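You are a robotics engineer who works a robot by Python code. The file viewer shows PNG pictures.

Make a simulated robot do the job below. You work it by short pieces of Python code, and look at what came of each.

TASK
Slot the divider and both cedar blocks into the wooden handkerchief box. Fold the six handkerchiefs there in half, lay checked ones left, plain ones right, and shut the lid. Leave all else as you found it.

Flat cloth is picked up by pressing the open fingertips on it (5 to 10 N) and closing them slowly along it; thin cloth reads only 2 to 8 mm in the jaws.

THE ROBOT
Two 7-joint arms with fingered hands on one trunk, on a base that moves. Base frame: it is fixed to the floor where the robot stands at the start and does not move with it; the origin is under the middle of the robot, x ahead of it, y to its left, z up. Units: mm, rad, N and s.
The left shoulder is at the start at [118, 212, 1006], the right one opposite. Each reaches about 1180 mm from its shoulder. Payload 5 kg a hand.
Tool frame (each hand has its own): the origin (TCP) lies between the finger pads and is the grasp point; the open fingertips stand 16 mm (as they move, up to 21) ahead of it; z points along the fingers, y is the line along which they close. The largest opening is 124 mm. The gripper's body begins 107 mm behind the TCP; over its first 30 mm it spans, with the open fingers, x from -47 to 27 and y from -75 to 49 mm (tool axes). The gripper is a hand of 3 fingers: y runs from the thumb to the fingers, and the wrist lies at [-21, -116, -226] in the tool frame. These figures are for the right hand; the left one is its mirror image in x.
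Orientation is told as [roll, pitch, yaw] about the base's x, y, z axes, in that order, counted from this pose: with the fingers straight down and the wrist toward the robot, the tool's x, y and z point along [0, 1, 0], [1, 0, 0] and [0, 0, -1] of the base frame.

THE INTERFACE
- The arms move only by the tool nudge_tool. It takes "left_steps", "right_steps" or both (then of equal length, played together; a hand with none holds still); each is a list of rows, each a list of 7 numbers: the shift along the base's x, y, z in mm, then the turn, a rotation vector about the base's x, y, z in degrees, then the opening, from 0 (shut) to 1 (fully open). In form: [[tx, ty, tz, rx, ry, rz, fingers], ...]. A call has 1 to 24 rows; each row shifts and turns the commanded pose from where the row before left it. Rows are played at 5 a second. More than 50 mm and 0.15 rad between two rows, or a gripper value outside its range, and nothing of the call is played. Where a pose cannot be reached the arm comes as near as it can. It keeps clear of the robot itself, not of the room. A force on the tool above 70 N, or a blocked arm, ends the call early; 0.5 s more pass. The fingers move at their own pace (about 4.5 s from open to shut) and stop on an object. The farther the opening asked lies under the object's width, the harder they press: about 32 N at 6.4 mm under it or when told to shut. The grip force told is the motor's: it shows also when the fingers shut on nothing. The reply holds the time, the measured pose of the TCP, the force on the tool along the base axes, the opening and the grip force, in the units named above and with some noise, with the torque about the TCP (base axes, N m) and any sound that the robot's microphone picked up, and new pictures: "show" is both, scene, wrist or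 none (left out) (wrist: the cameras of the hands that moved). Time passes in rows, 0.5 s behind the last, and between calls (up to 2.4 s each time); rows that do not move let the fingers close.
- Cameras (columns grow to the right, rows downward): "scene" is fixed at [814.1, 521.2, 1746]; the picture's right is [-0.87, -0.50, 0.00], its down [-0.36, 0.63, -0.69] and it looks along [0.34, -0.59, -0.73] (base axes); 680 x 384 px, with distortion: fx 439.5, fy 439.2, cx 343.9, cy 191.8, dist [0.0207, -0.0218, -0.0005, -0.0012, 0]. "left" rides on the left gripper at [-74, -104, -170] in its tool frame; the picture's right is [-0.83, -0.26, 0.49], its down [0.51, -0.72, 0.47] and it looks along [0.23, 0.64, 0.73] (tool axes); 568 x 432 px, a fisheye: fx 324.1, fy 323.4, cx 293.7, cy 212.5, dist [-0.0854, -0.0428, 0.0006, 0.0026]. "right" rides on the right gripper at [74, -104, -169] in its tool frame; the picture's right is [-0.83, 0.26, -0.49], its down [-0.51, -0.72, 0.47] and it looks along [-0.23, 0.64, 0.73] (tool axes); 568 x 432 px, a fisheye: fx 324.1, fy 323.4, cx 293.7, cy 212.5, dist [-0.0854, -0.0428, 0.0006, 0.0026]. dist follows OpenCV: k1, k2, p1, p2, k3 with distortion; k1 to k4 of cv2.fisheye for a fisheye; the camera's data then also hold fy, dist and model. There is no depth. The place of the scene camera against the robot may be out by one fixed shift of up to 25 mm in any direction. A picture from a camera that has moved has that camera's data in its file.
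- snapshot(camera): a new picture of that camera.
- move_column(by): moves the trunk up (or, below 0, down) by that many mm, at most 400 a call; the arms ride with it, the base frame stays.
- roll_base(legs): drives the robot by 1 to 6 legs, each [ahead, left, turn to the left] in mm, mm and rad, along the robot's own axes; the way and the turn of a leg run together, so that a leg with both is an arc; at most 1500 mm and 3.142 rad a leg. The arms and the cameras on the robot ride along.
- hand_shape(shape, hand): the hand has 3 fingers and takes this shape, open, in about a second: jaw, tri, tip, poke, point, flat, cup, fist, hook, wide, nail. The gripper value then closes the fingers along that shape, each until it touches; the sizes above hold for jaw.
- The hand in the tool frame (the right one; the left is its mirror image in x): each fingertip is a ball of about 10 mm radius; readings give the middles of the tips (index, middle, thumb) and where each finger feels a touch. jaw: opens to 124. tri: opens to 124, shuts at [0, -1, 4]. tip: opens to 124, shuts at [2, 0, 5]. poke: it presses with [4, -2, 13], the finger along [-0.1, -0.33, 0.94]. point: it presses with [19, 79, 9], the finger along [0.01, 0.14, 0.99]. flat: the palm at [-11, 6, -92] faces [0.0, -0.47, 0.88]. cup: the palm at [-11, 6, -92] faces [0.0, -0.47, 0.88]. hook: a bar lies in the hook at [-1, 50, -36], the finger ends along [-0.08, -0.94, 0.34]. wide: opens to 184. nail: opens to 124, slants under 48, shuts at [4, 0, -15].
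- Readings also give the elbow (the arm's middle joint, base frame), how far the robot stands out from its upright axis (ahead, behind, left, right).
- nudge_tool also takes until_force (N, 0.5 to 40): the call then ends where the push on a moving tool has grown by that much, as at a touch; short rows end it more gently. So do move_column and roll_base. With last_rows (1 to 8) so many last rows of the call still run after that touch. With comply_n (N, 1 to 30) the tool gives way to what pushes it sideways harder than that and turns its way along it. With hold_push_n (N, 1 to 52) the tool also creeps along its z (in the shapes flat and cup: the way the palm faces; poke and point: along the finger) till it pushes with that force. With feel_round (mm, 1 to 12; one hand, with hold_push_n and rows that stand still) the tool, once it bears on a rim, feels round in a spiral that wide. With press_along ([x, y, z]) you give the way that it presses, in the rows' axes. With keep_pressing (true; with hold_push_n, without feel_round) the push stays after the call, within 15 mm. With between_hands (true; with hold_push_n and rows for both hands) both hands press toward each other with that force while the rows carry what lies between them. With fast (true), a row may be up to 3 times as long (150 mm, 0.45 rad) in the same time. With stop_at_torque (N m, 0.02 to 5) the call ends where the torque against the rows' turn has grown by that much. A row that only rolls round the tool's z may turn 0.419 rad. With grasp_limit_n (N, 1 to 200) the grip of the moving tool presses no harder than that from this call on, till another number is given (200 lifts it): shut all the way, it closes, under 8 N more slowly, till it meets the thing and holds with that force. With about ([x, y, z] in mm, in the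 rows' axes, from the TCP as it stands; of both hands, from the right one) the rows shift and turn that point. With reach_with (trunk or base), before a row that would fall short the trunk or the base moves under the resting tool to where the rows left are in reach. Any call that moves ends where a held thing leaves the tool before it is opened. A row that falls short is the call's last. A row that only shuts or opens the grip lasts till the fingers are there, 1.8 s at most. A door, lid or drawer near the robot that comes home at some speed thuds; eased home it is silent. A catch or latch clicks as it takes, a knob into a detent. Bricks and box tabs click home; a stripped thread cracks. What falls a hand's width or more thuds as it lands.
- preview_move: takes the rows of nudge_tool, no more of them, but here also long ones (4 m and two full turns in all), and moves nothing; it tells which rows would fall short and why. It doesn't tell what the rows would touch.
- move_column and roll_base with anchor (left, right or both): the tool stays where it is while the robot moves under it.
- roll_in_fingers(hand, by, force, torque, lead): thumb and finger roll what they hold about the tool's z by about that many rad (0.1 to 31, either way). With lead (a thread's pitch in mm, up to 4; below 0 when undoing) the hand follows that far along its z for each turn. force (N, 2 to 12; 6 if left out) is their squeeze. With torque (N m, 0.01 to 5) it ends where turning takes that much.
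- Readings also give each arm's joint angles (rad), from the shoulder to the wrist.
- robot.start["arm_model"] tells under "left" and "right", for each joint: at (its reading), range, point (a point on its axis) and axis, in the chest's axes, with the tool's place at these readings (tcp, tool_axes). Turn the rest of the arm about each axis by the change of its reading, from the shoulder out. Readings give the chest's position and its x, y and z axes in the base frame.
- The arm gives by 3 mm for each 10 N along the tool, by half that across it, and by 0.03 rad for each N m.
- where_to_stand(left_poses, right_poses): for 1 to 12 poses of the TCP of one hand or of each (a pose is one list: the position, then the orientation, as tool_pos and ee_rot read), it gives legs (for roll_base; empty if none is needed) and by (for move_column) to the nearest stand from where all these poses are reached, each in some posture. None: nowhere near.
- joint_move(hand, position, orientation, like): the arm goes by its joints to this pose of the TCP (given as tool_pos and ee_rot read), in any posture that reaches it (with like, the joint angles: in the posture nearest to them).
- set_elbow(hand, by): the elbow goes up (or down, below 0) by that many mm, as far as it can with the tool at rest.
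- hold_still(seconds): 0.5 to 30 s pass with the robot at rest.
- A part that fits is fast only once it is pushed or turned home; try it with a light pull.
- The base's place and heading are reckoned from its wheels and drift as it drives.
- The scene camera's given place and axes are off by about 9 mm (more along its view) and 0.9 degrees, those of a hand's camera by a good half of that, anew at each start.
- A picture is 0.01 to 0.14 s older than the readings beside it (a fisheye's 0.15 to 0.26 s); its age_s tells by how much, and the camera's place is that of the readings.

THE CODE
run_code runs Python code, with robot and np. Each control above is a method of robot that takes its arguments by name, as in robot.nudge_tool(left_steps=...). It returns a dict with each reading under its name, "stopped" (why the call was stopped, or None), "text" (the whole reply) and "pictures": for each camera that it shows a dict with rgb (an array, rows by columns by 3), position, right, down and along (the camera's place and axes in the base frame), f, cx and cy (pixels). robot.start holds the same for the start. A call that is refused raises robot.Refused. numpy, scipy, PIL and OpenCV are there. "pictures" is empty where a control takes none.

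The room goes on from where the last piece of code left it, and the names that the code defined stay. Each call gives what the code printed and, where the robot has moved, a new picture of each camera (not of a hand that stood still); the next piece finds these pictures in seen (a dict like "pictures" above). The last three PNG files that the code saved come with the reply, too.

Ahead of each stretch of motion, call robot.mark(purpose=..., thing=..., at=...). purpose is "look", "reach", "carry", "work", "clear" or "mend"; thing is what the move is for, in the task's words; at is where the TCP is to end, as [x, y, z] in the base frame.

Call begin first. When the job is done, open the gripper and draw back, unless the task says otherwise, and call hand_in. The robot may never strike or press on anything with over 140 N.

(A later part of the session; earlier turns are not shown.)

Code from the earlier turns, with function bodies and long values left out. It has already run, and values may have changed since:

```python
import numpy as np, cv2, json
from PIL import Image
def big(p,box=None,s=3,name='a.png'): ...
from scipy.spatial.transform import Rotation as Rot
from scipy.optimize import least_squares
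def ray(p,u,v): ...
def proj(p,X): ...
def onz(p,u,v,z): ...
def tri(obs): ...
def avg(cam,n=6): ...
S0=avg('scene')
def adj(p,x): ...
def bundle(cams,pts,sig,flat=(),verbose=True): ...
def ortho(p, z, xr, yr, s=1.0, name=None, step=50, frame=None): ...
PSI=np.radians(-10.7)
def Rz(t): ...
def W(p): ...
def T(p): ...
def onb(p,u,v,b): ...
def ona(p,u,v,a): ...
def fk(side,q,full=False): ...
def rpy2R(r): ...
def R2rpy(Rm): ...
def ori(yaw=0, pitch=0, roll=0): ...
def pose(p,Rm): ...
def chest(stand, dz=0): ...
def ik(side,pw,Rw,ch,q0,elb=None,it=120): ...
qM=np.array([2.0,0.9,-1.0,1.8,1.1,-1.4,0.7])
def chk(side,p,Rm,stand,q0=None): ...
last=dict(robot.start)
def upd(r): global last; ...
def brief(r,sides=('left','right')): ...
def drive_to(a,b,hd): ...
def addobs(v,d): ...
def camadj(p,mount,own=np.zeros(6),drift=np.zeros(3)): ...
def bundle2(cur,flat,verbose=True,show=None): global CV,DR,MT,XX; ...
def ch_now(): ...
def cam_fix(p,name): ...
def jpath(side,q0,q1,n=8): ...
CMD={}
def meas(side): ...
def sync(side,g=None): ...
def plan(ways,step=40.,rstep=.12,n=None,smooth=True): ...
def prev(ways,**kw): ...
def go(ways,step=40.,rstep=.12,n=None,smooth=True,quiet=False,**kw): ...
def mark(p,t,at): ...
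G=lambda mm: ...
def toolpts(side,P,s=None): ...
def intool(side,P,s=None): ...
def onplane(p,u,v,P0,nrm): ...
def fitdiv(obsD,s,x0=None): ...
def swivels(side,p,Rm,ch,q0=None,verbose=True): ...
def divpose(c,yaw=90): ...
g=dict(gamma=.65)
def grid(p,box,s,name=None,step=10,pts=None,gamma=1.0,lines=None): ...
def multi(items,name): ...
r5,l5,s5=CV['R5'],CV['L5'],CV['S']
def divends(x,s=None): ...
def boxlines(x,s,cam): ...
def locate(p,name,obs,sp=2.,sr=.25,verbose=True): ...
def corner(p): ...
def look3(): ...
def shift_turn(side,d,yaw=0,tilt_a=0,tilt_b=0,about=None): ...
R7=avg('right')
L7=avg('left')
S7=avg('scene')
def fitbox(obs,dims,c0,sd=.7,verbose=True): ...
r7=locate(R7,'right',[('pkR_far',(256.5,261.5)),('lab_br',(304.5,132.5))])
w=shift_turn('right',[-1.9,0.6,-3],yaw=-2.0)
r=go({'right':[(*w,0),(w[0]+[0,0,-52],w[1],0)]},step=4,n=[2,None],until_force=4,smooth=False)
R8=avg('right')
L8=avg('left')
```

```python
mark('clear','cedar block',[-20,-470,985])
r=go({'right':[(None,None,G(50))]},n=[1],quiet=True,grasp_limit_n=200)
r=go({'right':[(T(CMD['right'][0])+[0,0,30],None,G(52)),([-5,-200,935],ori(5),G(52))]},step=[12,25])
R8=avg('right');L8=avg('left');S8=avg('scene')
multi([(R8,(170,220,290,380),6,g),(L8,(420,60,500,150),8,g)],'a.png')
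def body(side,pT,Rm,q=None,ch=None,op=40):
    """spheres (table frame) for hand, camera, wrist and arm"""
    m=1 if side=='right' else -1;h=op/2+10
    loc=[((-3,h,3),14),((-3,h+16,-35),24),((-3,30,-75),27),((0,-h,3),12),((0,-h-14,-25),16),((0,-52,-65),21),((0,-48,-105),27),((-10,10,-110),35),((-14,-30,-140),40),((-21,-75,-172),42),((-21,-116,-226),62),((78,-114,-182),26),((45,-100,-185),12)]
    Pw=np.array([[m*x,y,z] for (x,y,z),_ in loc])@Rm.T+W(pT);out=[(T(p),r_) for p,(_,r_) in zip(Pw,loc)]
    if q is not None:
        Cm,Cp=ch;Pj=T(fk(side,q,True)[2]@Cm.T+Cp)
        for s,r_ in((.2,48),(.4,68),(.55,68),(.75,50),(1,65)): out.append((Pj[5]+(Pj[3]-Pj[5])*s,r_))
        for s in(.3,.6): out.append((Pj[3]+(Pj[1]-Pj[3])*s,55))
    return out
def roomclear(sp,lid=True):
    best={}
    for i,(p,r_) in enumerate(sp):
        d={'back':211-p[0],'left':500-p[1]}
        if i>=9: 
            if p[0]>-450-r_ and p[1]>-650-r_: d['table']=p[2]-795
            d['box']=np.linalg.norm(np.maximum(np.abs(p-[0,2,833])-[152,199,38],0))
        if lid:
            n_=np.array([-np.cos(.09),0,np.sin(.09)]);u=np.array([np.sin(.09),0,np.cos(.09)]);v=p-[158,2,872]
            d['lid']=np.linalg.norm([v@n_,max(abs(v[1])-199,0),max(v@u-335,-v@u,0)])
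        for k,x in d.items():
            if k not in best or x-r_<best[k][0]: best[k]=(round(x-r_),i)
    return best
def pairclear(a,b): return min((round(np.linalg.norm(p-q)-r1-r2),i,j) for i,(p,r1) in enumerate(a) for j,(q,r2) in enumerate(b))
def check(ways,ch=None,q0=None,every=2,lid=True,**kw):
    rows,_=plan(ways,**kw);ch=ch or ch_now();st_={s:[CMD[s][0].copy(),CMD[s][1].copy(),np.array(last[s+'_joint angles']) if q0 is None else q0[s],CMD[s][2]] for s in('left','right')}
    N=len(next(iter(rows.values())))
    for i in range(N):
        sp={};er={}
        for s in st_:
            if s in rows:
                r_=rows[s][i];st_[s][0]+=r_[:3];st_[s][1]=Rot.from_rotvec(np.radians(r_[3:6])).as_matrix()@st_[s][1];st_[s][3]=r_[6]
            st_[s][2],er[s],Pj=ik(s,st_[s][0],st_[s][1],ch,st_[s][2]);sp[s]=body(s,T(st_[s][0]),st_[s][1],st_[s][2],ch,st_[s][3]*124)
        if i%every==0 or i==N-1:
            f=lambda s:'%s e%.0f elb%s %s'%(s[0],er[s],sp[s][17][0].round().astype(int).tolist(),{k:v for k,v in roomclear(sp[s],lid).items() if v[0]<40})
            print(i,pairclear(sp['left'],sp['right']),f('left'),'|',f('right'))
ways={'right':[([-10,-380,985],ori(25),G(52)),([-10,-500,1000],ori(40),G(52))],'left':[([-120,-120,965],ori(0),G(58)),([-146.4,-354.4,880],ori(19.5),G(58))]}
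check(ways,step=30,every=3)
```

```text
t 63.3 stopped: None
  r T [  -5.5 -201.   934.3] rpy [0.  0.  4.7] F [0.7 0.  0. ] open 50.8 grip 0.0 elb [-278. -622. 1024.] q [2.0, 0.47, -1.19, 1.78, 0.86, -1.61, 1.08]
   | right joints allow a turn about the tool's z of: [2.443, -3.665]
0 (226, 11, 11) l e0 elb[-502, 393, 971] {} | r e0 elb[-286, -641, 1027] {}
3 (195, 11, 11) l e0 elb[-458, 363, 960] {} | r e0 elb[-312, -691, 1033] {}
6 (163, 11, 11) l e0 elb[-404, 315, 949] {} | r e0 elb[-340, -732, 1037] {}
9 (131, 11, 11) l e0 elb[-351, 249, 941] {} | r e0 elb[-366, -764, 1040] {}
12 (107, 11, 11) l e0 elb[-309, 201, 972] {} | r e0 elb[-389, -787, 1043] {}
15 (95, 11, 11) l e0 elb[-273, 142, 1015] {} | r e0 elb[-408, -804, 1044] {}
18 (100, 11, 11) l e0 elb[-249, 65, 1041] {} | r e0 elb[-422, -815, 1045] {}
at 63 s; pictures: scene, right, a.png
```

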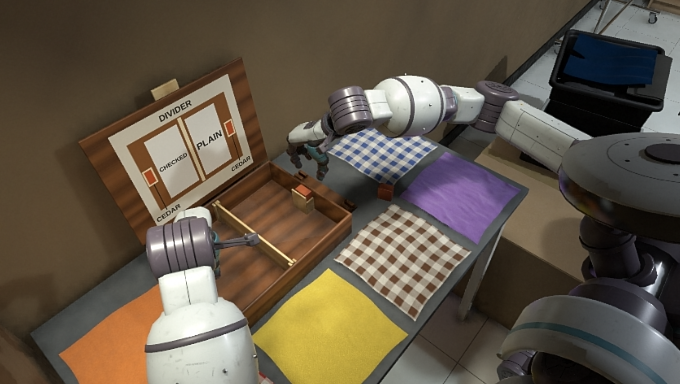

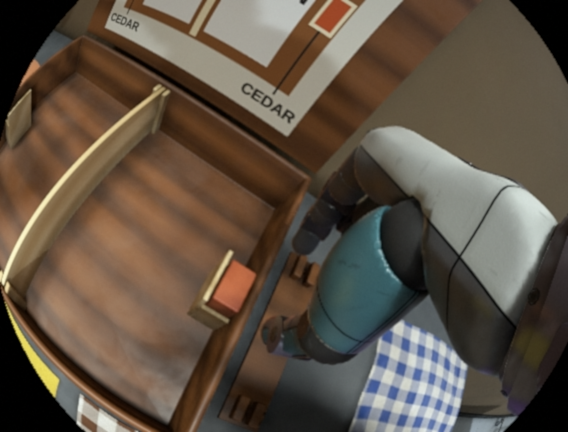

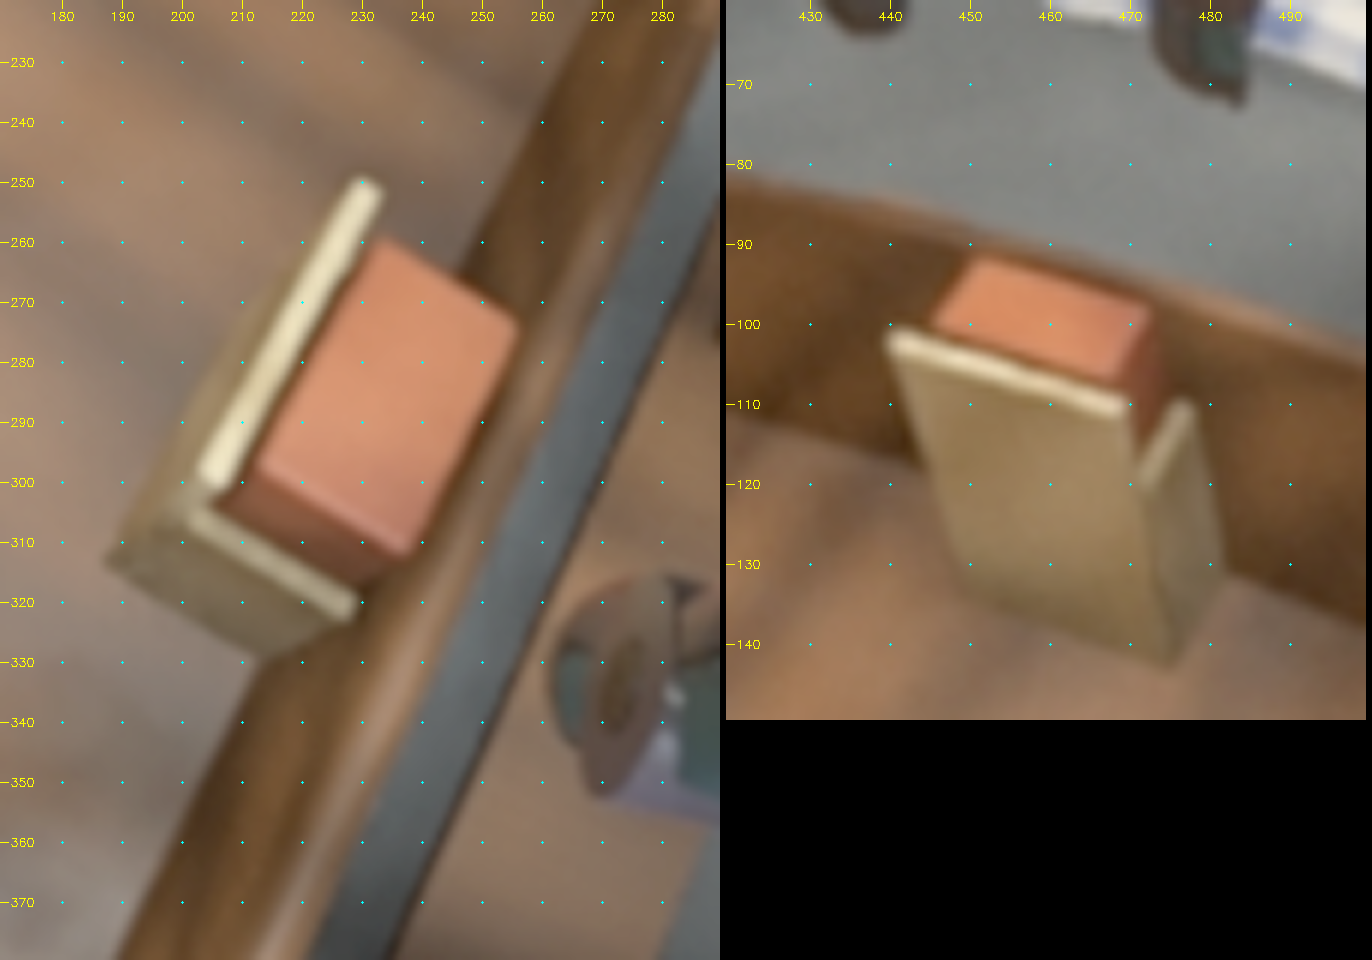

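```python
mark('reach','cedar block',[-146,-354,832])
r=upd(robot.hand_shape(shape='tip',hand='left'));CMD['left'][2]=1.
r=go(ways,step=32)
print(r['left_fingertips'])
R7=avg('right');L7=avg('left');st7=dict(last);l7=cam_fix(L7,'left')
bB=[XX['bB_'+k] for k in('fl','fr','nr','nl')]
grid(L7,(230,200,430,400),6,'a.png',gamma=.7,pts=proj(l7,np.r_[bB,toolpts('left',last['left_fingertips'])]))
```

```text
t 68.7 stopped: None
  r T [  -9.6 -501.8  999.6] rpy [ 0.  -0.1 39.6] F [0.4 0.2 0.1] open 50.8 grip 0.1 elb [-423. -816. 1045.] q [1.94, 0.97, -0.95, 1.7, 1.49, -1.35, -0.02]
  l T [-146.9 -356.3  879.1] rpy [ 0.2 -0.4 19.6] F [ 0.2 -0.2 -0.1] open 57.8 grip 0.1 elb [-247.   65. 1135.] q [2.28, 0.24, -1.64, 1.94, 1.04, -1.78, 1.99]
   | left joints allow a turn about the tool's z of: [4.712, -1.222]
   | right joints allow a turn about the tool's z of: [3.316, -2.793]
[[0.4, 39.4, 4.7], [13.1, -3.7, -57.2], [-0.2, -39.7, 3.9]]
at 69 s; pictures: scene, right, left, a.png
```

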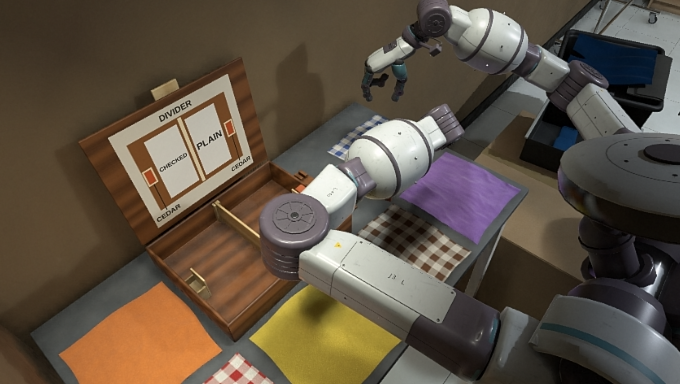

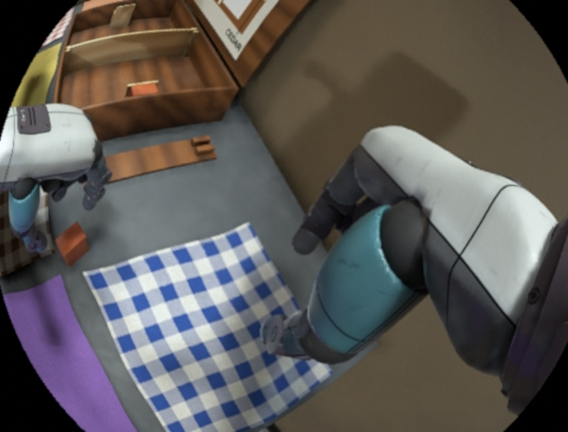

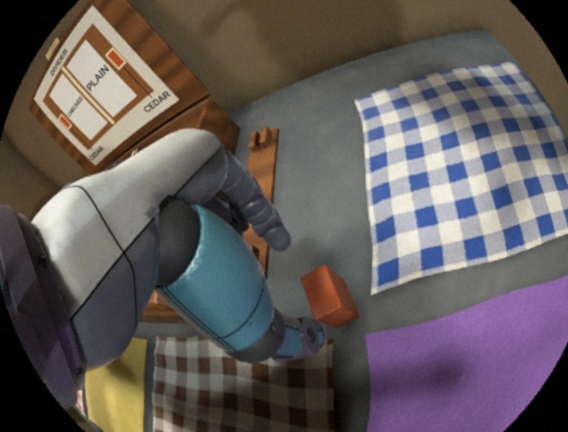

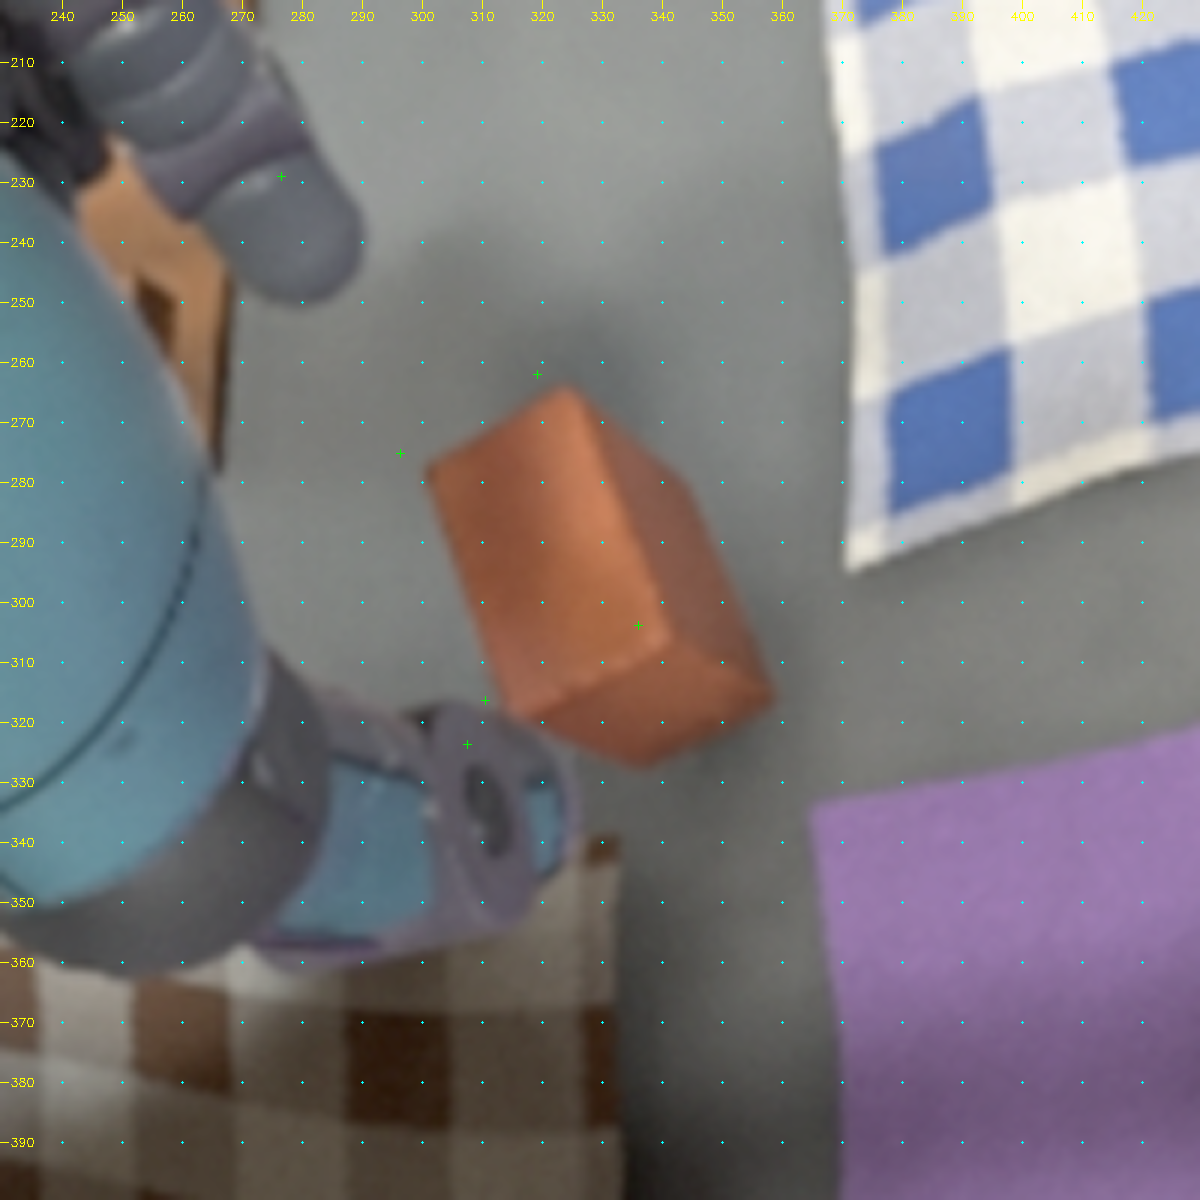

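```python
r=go({'left':[([-145.5,-358.5,832],None,G(58))]},step=12)
L7=avg('left')
im=seen['right']
multi([(L7,(230,200,360,370),7,g)],'a.png')
```

```text
t 70.8 stopped: None
  l T [-145.7 -358.7  832.5] rpy [ 0.2 -0.4 19.6] F [0.2 0.  0.2] open 57.8 grip 0.1 elb [-245.   61. 1110.] q [2.23, 0.23, -1.69, 1.93, 0.98, -1.75, 2.02]
   | left joints allow a turn about the tool's z of: [4.712, -1.047]
at 71 s; pictures: scene, left, a.png
```

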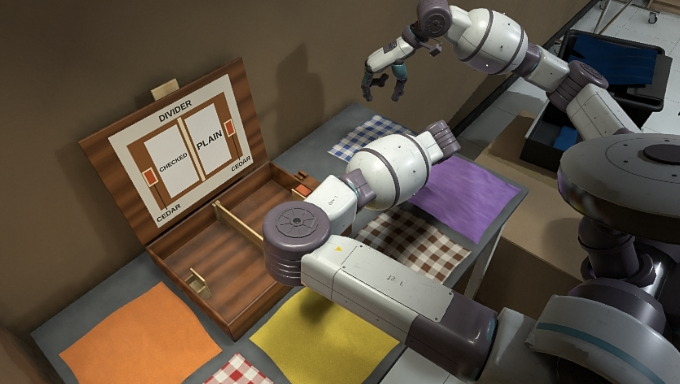

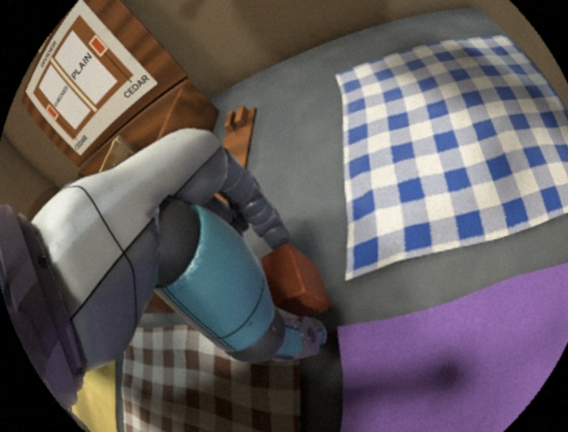

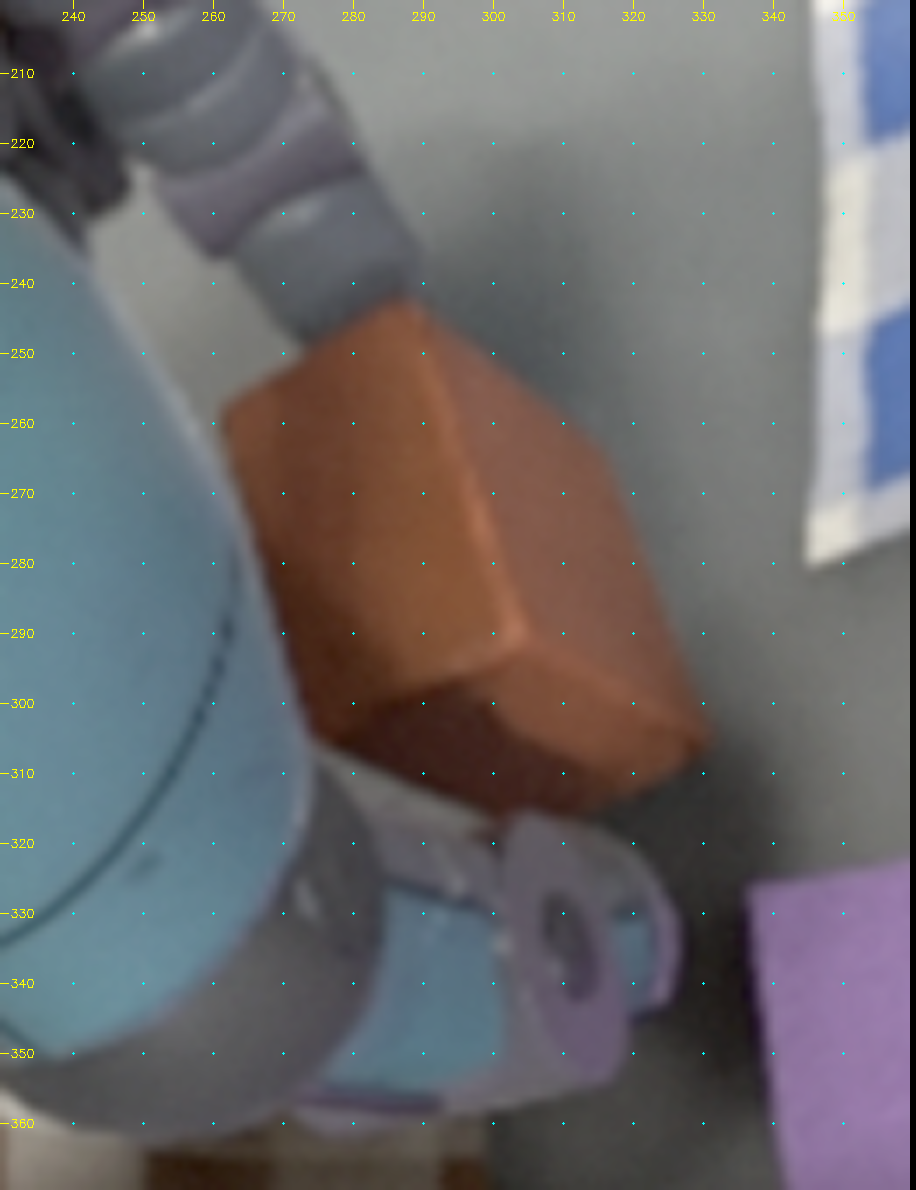

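```python
r=go({'left':[(None,None,0)]},n=[2],grasp_limit_n=14);print(r['left_fingertips'])
if 30<r['left_opening']<45:
    mark('carry','cedar block',[-1,181,867])
    ways={'left':[([-143,-345,895],None,0),([-95,-170,945],ori(12,0),0),([-20,110,940],ori(2,0),0),([-1,180,915],ori(0,0),0)]}
    check(ways,step=[22,36,36,20],every=4)
    r=go(ways,step=[22,36,36,20]);print(r['left_fingertips'])
R7=avg('right');L7=avg('left');S7=avg('scene');st7=dict(last);l7=cam_fix(L7,'left')
multi([(L7,(250,220,390,380),7,g),(S7,(170,245,220,305),10,g)],'a.png')
```

```text
t 72.9 stopped: None
  l T [-145.7 -358.8  832.4] rpy [ 0.2 -0.4 19.6] F [0.3 0.3 0.1] open 35.8 grip 13.7 elb [-245.   61. 1110.] q [2.23, 0.23, -1.69, 1.93, 0.98, -1.75, 2.02]
   | left_mean force: [0.19, 0.02, 0.2]
   | left_touch: [[-1.0, 18.3, 5.6], -, [0.1, -20.6, 2.5]]
   | right_mean force: [0.41, 0.23, 0.28]
   | left joints allow a turn about the tool's z of: [4.712, -1.047]
[[-1.6, 26.2, 5.3], [12.8, -3.9, -66.1], [-0.4, -29.3, 3.3]]
0 (117, 10, 11) l e0 elb[-246, 66, 1123] {} | r e0 elb[-421, -815, 1045] {}
4 (95, 11, 11) l e0 elb[-263, 123, 1157] {} | r e0 elb[-421, -815, 1045] {}
8 (201, 11, 11) l e0 elb[-327, 255, 1160] {} | r e0 elb[-421, -815, 1045] {}
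12 (336, 11, 11) l e0 elb[-407, 346, 1144] {} | r e0 elb[-421, -815, 1045] {}
16 (457, 11, 2) l e0 elb[-473, 395, 1130] {} | r e0 elb[-421, -815, 1045] {}
20 (530, 11, 1) l e0 elb[-501, 411, 1119] {'left': (24, 17)} | r e0 elb[-421, -815, 1045] {}
21 (543, 11, 1) l e0 elb[-505, 414, 1116] {'left': (21, 17)} | r e0 elb[-421, -815, 1045] {}
t 77.8 stopped: None
  l T [ -0.6 180.8 915.1] rpy [ 0.4 -0.2  0.3] F [ 0.5  0.1 -0.2] open 35.4 grip 14.1 elb [-506.  414. 1122.] q [2.31, 1.18, -1.63, 1.77, 1.23, -1.08, 0.68]
   | left_touch: [[-1.2, 19.1, 5.2], -, [-0.4, -20.6, 3.1]]
   | left joints allow a turn about the tool's z of: [3.142, -2.618]
[[-1.6, 26.2, 5.3], [11.9, -1.8, -71.2], [-0.5, -28.2, 2.7]]
at 78 s; pictures: scene, left, a.png
```

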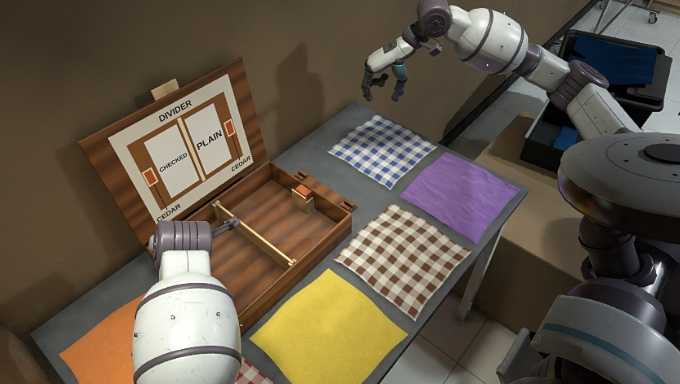

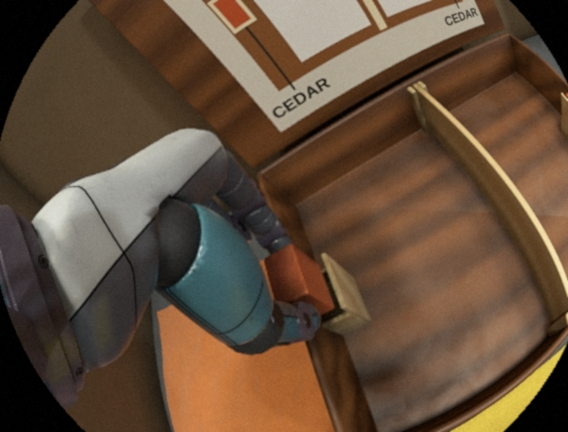

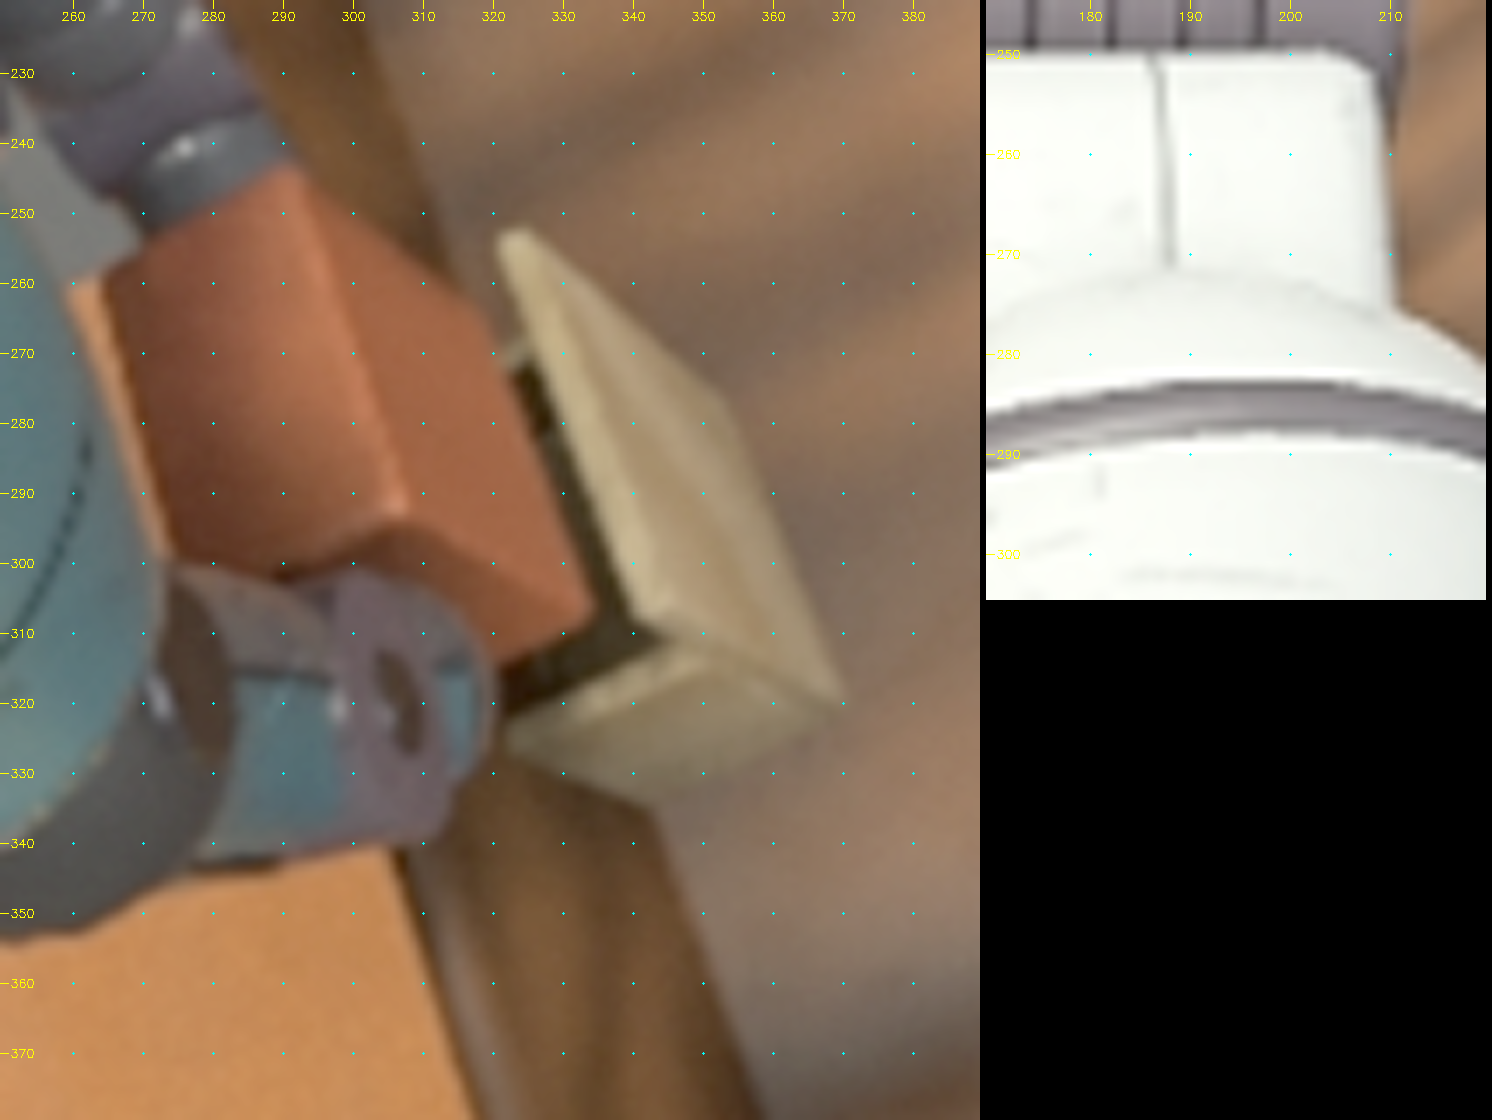

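```python
l7=cam_fix(L7,'left')
xp=fitbox([(l7,(1,1,1),(320.3,253.7),1),(l7,(1,-1,1),(325,252),1),(l7,(-1,1,1),(340,308.7),1),(l7,(-1,-1,1),(345.5,306),.7),(l7,(-1,-1,-1),(370.3,321),1),(l7,(1,-1,-1),(353.5,278),.7)],[51,4.3,66.5],[0,165,834],sd=.3)
ob=[(l7,(1,-1,1),(292,242.3),1),(l7,(-1,-1,1),(307.5,293.5),1),(l7,(1,-1,-1),(318.5,264.3),1),(l7,(-1,-1,-1),(334.7,307.3),1),(l7,(1,1,1),(263.5,259.5),1)]
xb=fitbox(ob,[38.4,22.4,41.1],[0,180,897],sd=.2)
for n,uv,z in [('far in',(320.3,253.7),867.5),('near in',(340,308.7),867.5),('side in R',(346,311),850),('side in L',(321,322.5),850),('side out R',(352.5,313.5),850),('side out L',(322.5,327),850),('foot R',(370.3,321),801),('foot L',(343,335),801),('block bottom near',(334.7,307.3),876.5),('block bottom far',(318.5,264.3),876.5),('block top near',(307.5,293.5),917.6),('top far',(292,242.3),917.6),('top far left',(263.5,259.5),917.6)]:
    print(n,T(onz(l7,*uv,z)))
r7=cam_fix(R7,'right')
import itertools
bp=[W(xb[:3]+Rot.from_rotvec(xb[3:6]).apply(np.array(s_)*xb[6:]/2)) for s_ in itertools.product((-1,1),repeat=3)]+[W(xp[:3]+np.array(s_)*xp[6:]/2) for s_ in itertools.product((-1,1),(-1,),(-1,1))]
grid(R7,(90,0,170,50),16,'a.png',gamma=.6,pts=proj(r7,bp))
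```

```text
centre [  2.1 167.2 834.1] rot [ 0.5 -0.  -0.9] dims [51.   4.3 66.5] res [ 0.2  0.5  0.  -0.2  0.  -0.3 -0.3 -0.   0.2  0.5 -0.4 -0.8 -0.   0.
  0. ]
centre [ -7.4 180.2 901.5] rot [ 0.1 -0.8 -0.3] dims [38.4 22.4 41.1] res [-0.8  0.8  0.3 -0.2  0.1 -0.3  0.1  0.5  0.3 -0.7 -0.1  0.2 -0. ]
far in [ 28.2 168.6 867.5]
near in [-23.6 169.6 867.5]
side in R [-20.8 170.7 850. ]
side in L [-20.2 193.8 850. ]
side out R [-25.3 166.5 850. ]
side out L [-24.5 193.8 850. ]
foot R [-22.9 165.8 801. ]
foot L [-23.5 195.2 801. ]
block bottom near [-24.3 170.3 876.5]
block bottom far [ 14.7 170.4 876.5]
block top near [-24.8 170.9 917.6]
top far [ 15.2 169.9 917.6]
top far left [ 14.8 194.1 917.6]
at 78 s; pictures: a.png
```

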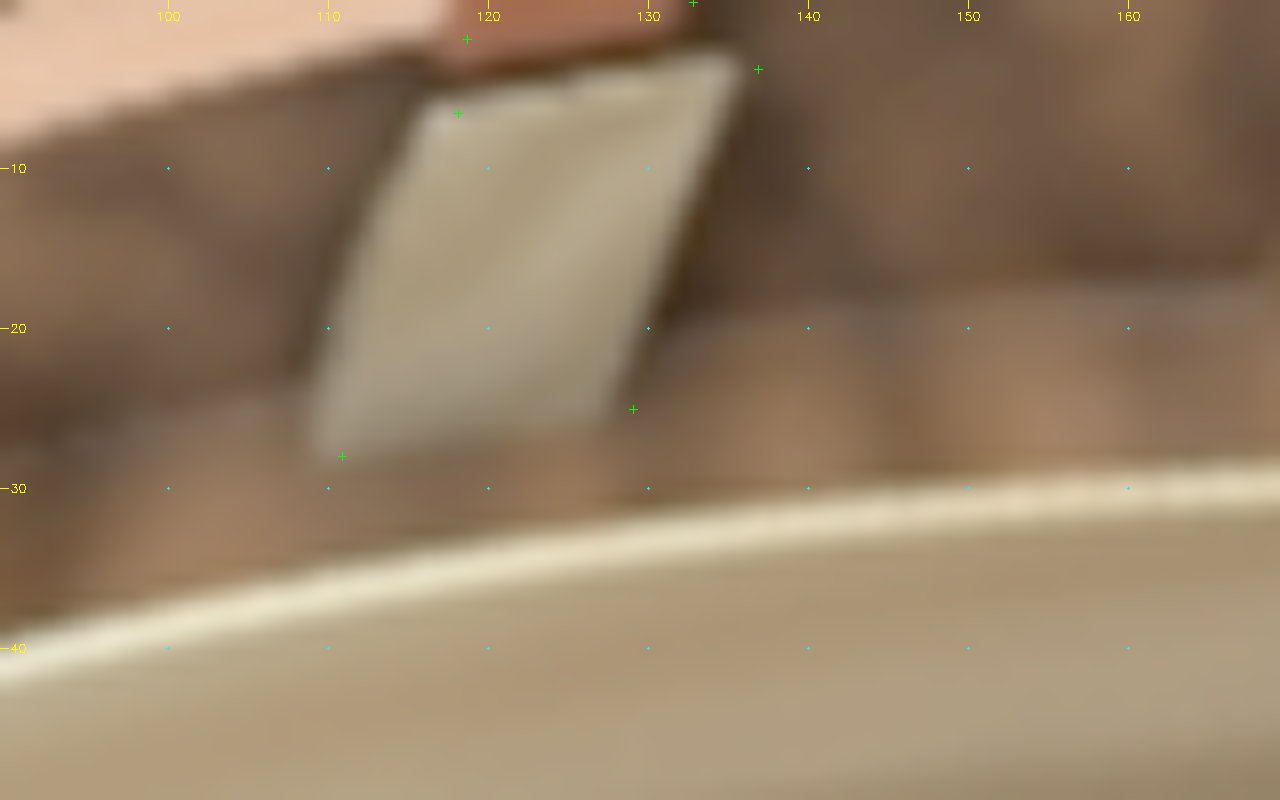

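```python
w=shift_turn('left',[6.7,0.3,-2],yaw=-0.6)
r=go({'left':[(*w,0),(w[0]+[0,0,-52],w[1],0)]},step=4,n=[2,None],until_force=4,smooth=False);print(r['left_wrist_torque'])
R8=avg('right');L8=avg('left')
multi([(L8,(250,210,380,370),6,g),(R8,(100,0,150,40),14,g)],'a.png')
```

```text
t 81.6 stopped: stopped in row 15 (left hand): the force on the tool changed by as much as was asked; the commanded pose now lies on the row's line, as far along as the tool got
  l T [  5.9 180.1 865.5] rpy [ 0.4 -0.3 -0.7] F [ 0.3 -0.1  0.9] open 34.9 grip 14.5 elb [-500.  412. 1108.] q [2.26, 1.16, -1.67, 1.75, 1.19, -1.0, 0.69]
   | left_touch: [[-0.4, 20.1, 4.6], -, [-0.4, -20.8, 4.3]]
   | left joints allow a turn about the tool's z of: [3.142, -2.618]
   | stopped in row 15 (left hand): the force on the tool changed by as much as was asked; the commanded pose now lies on the row's line, as far along as the tool got
[-0.01, -0.04, 0.01]
at 82 s; pictures: scene, left, a.png
```

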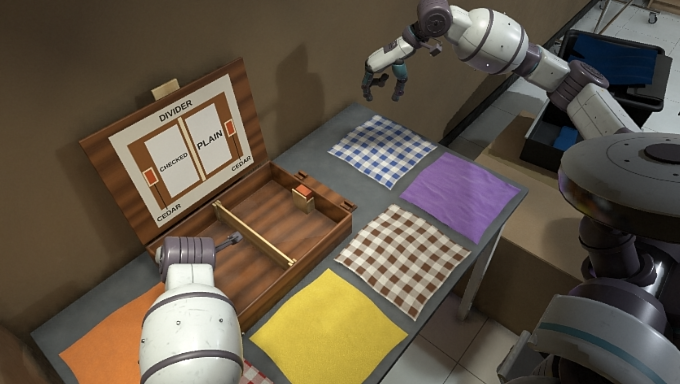

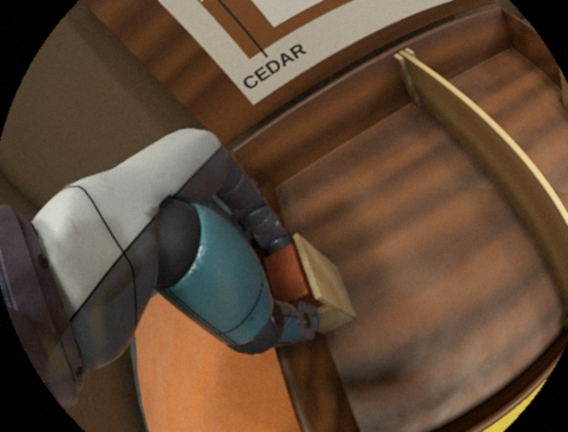

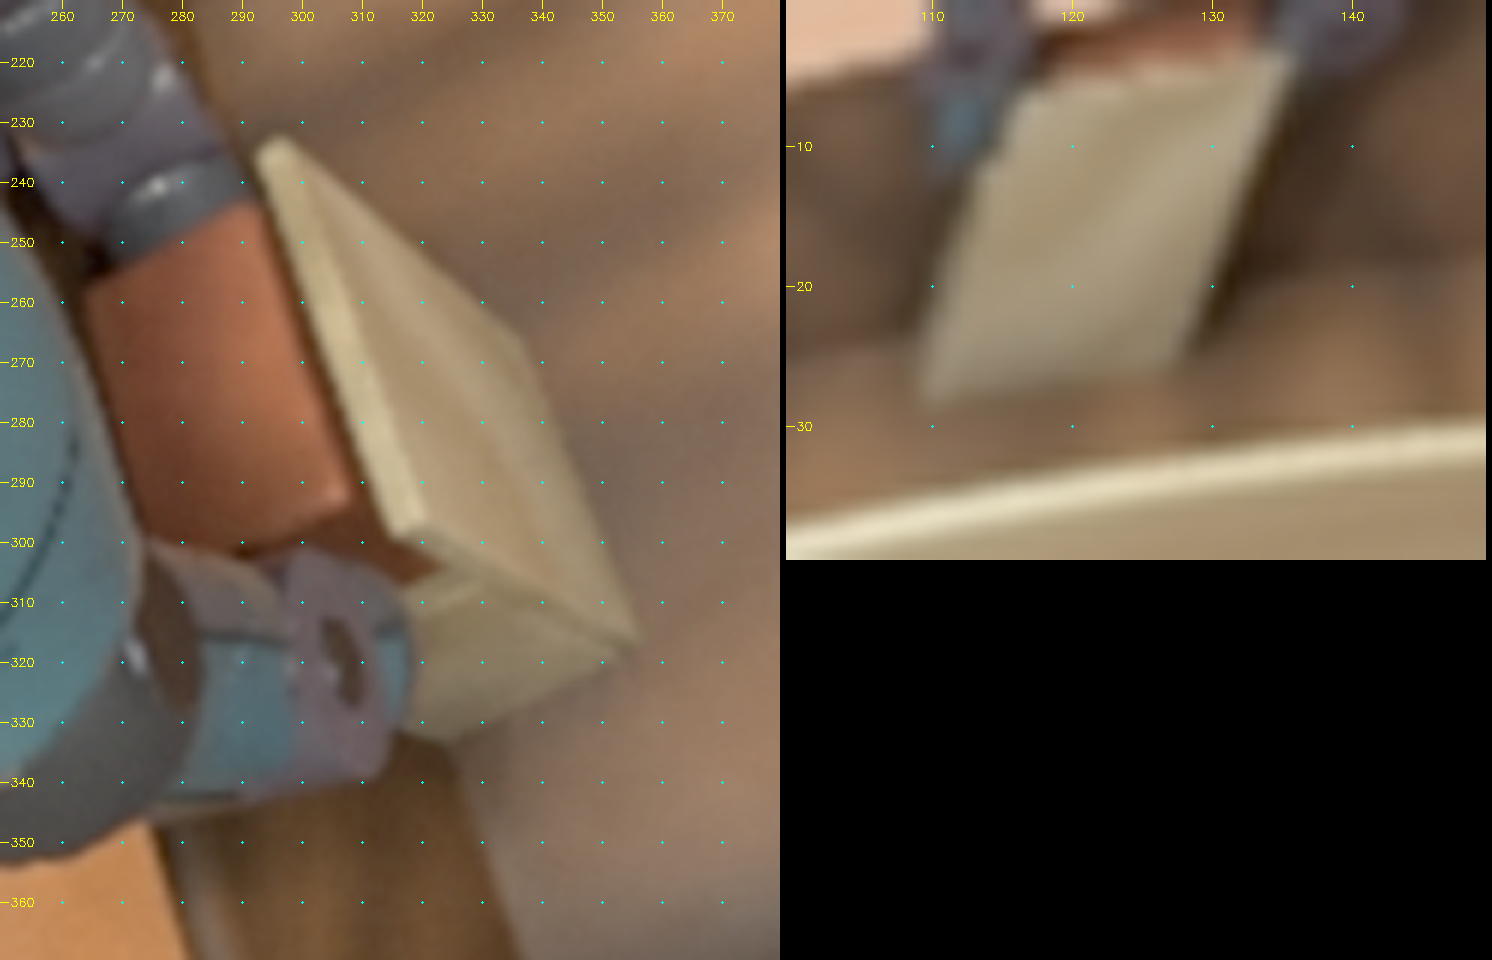

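```python
mark('clear','cedar block',[-10,140,945])
r=go({'left':[(None,None,G(50))]},n=[1],quiet=True,grasp_limit_n=200)
r=go({'left':[(T(CMD['left'][0])+[0,0,30],None,G(52)),([-5,140,945],ori(-12),G(52))]},step=[12,25])
L8=avg('left');S8=avg('scene')
grid(L8,(200,180,400,400),5,'a.png',gamma=.7)
def chest2(stand,z):
    t=(z-1019.4)/90.;x=101+(79.4-101)*t;ang=np.radians(40.15+(35.63-40.15)*t)
    h=PSI+np.radians(stand[2]);B=W([stand[0],stand[1],0])
    return Rz(h)@Rot.from_euler('y',ang).as_matrix(),Rz(h)@np.array([x,0,z])+B
x,y,h=last['robot x, y, heading'];print(T([x,y,0]),np.degrees(h-PSI),last['chest position'])
def tilt(Rm,ta=0,tb=0):
    """turn about the table's a axis (ta>0: fingers swing to the left, wrist to the right) and b axis (tb>0: fingers swing to the robot)"""
    return Rz(PSI)@Rot.from_euler('y',np.radians(tb)).as_matrix()@Rot.from_euler('x',np.radians(ta)).as_matrix()@Rz(-PSI)@Rm
def pairchk(name,Lp,Rp,ch):
    o=[];sp={}
    for s,(p,Rm) in(('left',Lp),('right',Rp)):
        sw=swivels(s,p,Rm,ch,verbose=False)
        if not sw: o.append(s[0]+' NO IK');sp[s]=body(s,p,Rm);continue
        q,e,Pj=ik(s,W(p),Rm,ch,qM);sp[s]=body(s,p,Rm,q,ch,20)
        eb=np.array([P_[3] for _,P_ in sw])
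        o.append('%s q%s elb%s n%d %s'%(s[0],q.round(1).tolist(),Pj[3].round().astype(int).tolist(),len(sw),{k:v[0] for k,v in roomclear(sp[s]).items() if v[0]<30}))
    print(name,'gap',pairclear(sp['left'],sp['right'])[0],*o,sep=' | ')
h=85
for z in(1110,1200):
    ch=chest2((-810,-221,.7),z);print('trunk',z)
    pairchk('yellow',([-303+h,57,810],ori(-90)),([-303-h,57,810],ori(90)),ch)
    pairchk('brown',([-301+h,-222,810],ori(-90)),([-301-h,-222,810],ori(90)),ch)
    pairchk('purple Lfar',([-301+h,-501,810],ori(-90)),([-301-h,-501,810],ori(90)),ch)
    pairchk('purple Rfar',([-301-h,-501,810],ori(-90)),([-301+h,-501,810],ori(90)),ch)
    pairchk('layR Lfar',([h,-130,825],tilt(ori(-90),20,-10)),([-h,-130,825],tilt(ori(90),20,-5)),ch)
    pairchk('layR Rfar',([-h,-130,825],tilt(ori(-90),20,-5)),([h,-130,825],tilt(ori(90),20,-10)),ch)
    pairchk('layL Lfar',([h,136,825],tilt(ori(-90),-20,-10)),([-h,136,825],tilt(ori(90),-20,-5)),ch)
```

```text
t 84.8 stopped: None
  l T [ -5.2 140.9 944.3] rpy [  0.    0.  -11.8] F [0.3 0.1 0. ] open 51.5 grip 0.0 elb [-496.  408. 1129.] q [2.34, 1.15, -1.6, 1.76, 1.37, -1.07, 0.47]
   | left joints allow a turn about the tool's z of: [3.142, -2.793]
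[-811.4 -228.2    0. ] 0.6159428056975109 [565.7, -17.9, 1109.5]
trunk 1110
yellow | gap | 90 | l q[1.6, 1.2, -1.0, 2.0, 1.9, -1.2, -0.9] elb[-554, 433, 1006] n19 {'left': 2} | r q[1.8, 0.2, -1.4, 2.1, 1.1, -1.2, 0.3] elb[-266, -476, 926] n25 {}
brown | gap | 90 | l q[1.7, 0.7, -1.2, 2.1, 1.5, -1.2, -0.4] elb[-373, 289, 945] n21 {} | r NO IK
purple Lfar | gap | 90 | l q[1.8, 0.2, -1.3, 1.7, 1.3, -1.2, -0.1] elb[-265, 43, 946] n22 {} | r q[1.5, 1.6, -1.0, 2.4, 2.0, -1.0, -0.9] elb[-688, -911, 1107] n23 {}
purple Rfar | gap | 90 | l q[1.8, 0.2, -1.4, 2.1, 1.1, -1.2, 0.3] elb[-271, 34, 927] n27 {} | r q[1.6, 1.3, -1.0, 2.0, 1.9, -1.2, -0.9] elb[-553, -876, 1014] n19 {}
layR Lfar | gap | 65 | l q[2.0, 0.5, -1.3, 1.3, 1.4, -1.4, -0.8] elb[-281, 176, 1019] n20 {} | r q[1.7, 0.6, -1.1, 1.7, 1.7, -0.9, -0.7] elb[-336, -668, 917] n20 {}
layR Rfar | gap | 80 | l q[1.9, 0.7, -1.2, 1.8, 1.5, -1.5, -0.5] elb[-333, 261, 1000] n16 {} | r q[1.8, 0.4, -1.1, 1.2, 1.8, -1.0, -1.1] elb[-281, -572, 940] n19 {}
layL Lfar | gap | 40 | l q[1.8, 0.7, -0.9, 0.9, 2.1, -1.5, -1.6] elb[-365, 294, 974] n15 {} | r q[2.0, -0.2, -1.4, 1.1, 1.3, -1.4, -0.3] elb[-255, -303, 1031] n15 {}
trunk 1200
yellow | gap | 90 | l q[1.5, 1.2, -1.1, 1.9, 1.8, -1.1, -1.0] elb[-562, 421, 1070] n20 {'left': 14} | r q[1.6, 0.2, -1.5, 2.0, 1.0, -1.1, 0.2] elb[-307, -494, 976] n32 {}
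brown | gap | 90 | l q[1.6, 0.7, -1.3, 2.0, 1.5, -1.1, -0.5] elb[-403, 284, 1008] n23 {} | r q[1.5, 0.9, -1.3, 2.4, 1.2, -1.0, -0.1] elb[-451, -771, 1001] n21 {}
purple Lfar | gap | 90 | l q[1.7, 0.2, -1.4, 1.6, 1.3, -1.0, -0.2] elb[-299, 44, 1004] n23 {} | r q[1.3, 1.5, -1.2, 2.3, 1.8, -0.9, -1.0] elb[-676, -907, 1158] n23 {}
purple Rfar | gap | 90 | l q[1.6, 0.2, -1.5, 2.0, 1.0, -1.1, 0.2] elb[-312, 51, 977] n32 {} | r q[1.4, 1.2, -1.1, 1.9, 1.9, -1.1, -1.0] elb[-559, -865, 1077] n20 {}
layR Lfar | gap | 65 | l q[1.8, 0.4, -1.3, 1.1, 1.4, -1.3, -0.9] elb[-301, 155, 1077] n23 {} | r q[1.6, 0.6, -1.2, 1.6, 1.8, -0.8, -0.9] elb[-363, -655, 981] n21 {}
layR Rfar | gap | 80 | l q[1.8, 0.6, -1.3, 1.7, 1.4, -1.3, -0.6] elb[-356, 252, 1060] n18 {} | r q[1.7, 0.3, -1.1, 1.0, 1.9, -1.0, -1.3] elb[-304, -543, 1004] n19 {}
layL Lfar | gap | 38 | l q[1.7, 0.6, -1.0, 0.6, 2.1, -1.5, -1.8] elb[-358, 247, 1046] n19 {} | r q[1.9, -0.2, -1.4, 1.0, 1.3, -1.3, -0.4] elb[-287, -291, 1083] n14 {}
at 85 s; pictures: scene, left, a.png
```

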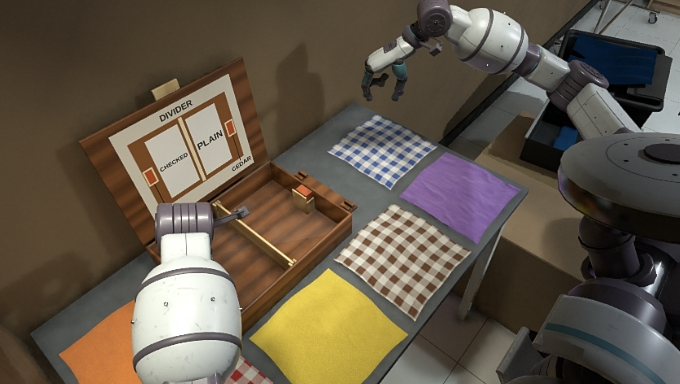

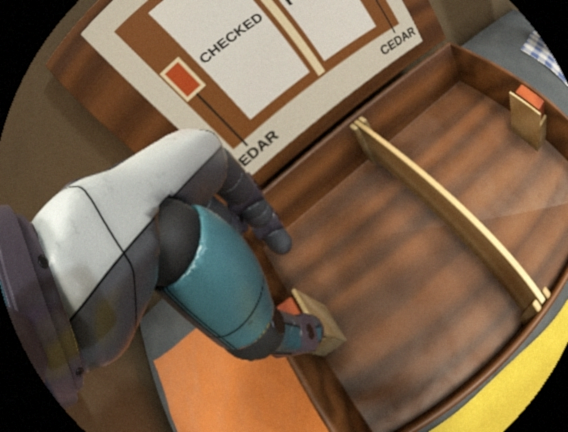

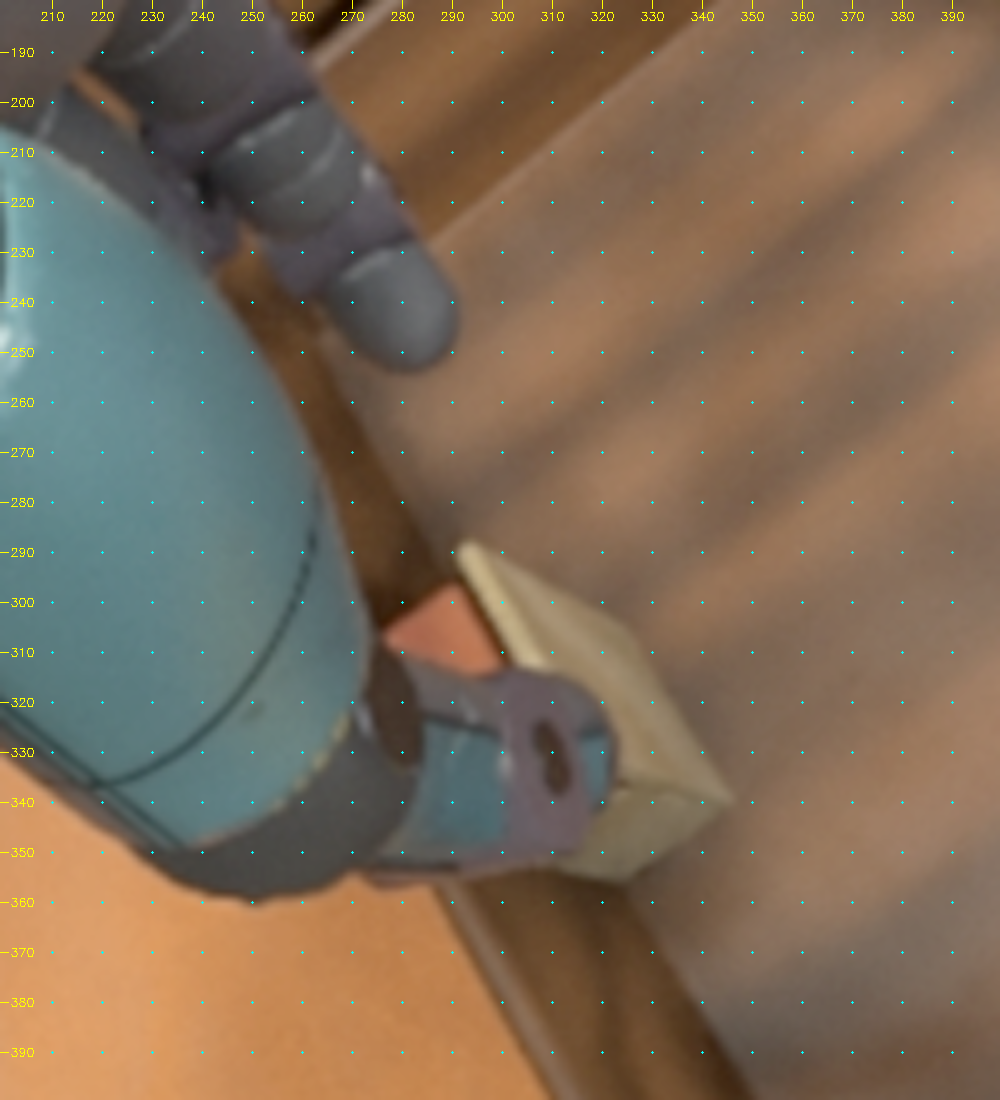

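```python
frame=lambda P_: W(P_)
r5=CV['R5']
for n,uv in dict(ye_nl=(65.3,77.7),red_nr=(73,71.3),red_nl=(148.5,29),red_fl=(237,71.5),or_nl=(256,77.3)).items(): print(n,T(onz(r5,*uv,796)))
S=CV['S']
a=ortho(dict(S,rgb=S0['rgb']),796,(-460,-140),(-100,230),2.2,None,frame=frame)
b=ortho(r5,796,(-460,-140),(-100,230),2.2,None,frame=frame)
Image.fromarray(np.hstack([a,b])).save('a.png')
ortho(dict(S,rgb=S0['rgb']),796,(-460,140),(-660,-70),1.9,'b.png',frame=frame)
```

```text
ye_nl [-423.1  189.9  796. ]
red_nr [-425.9  213.3  796. ]
red_nl [-430.8  463.6  796. ]
red_fl [-177.9  461.7  796. ]
or_nl [-139.3  481.1  796. ]
at 85 s; pictures: a.png, b.png
```

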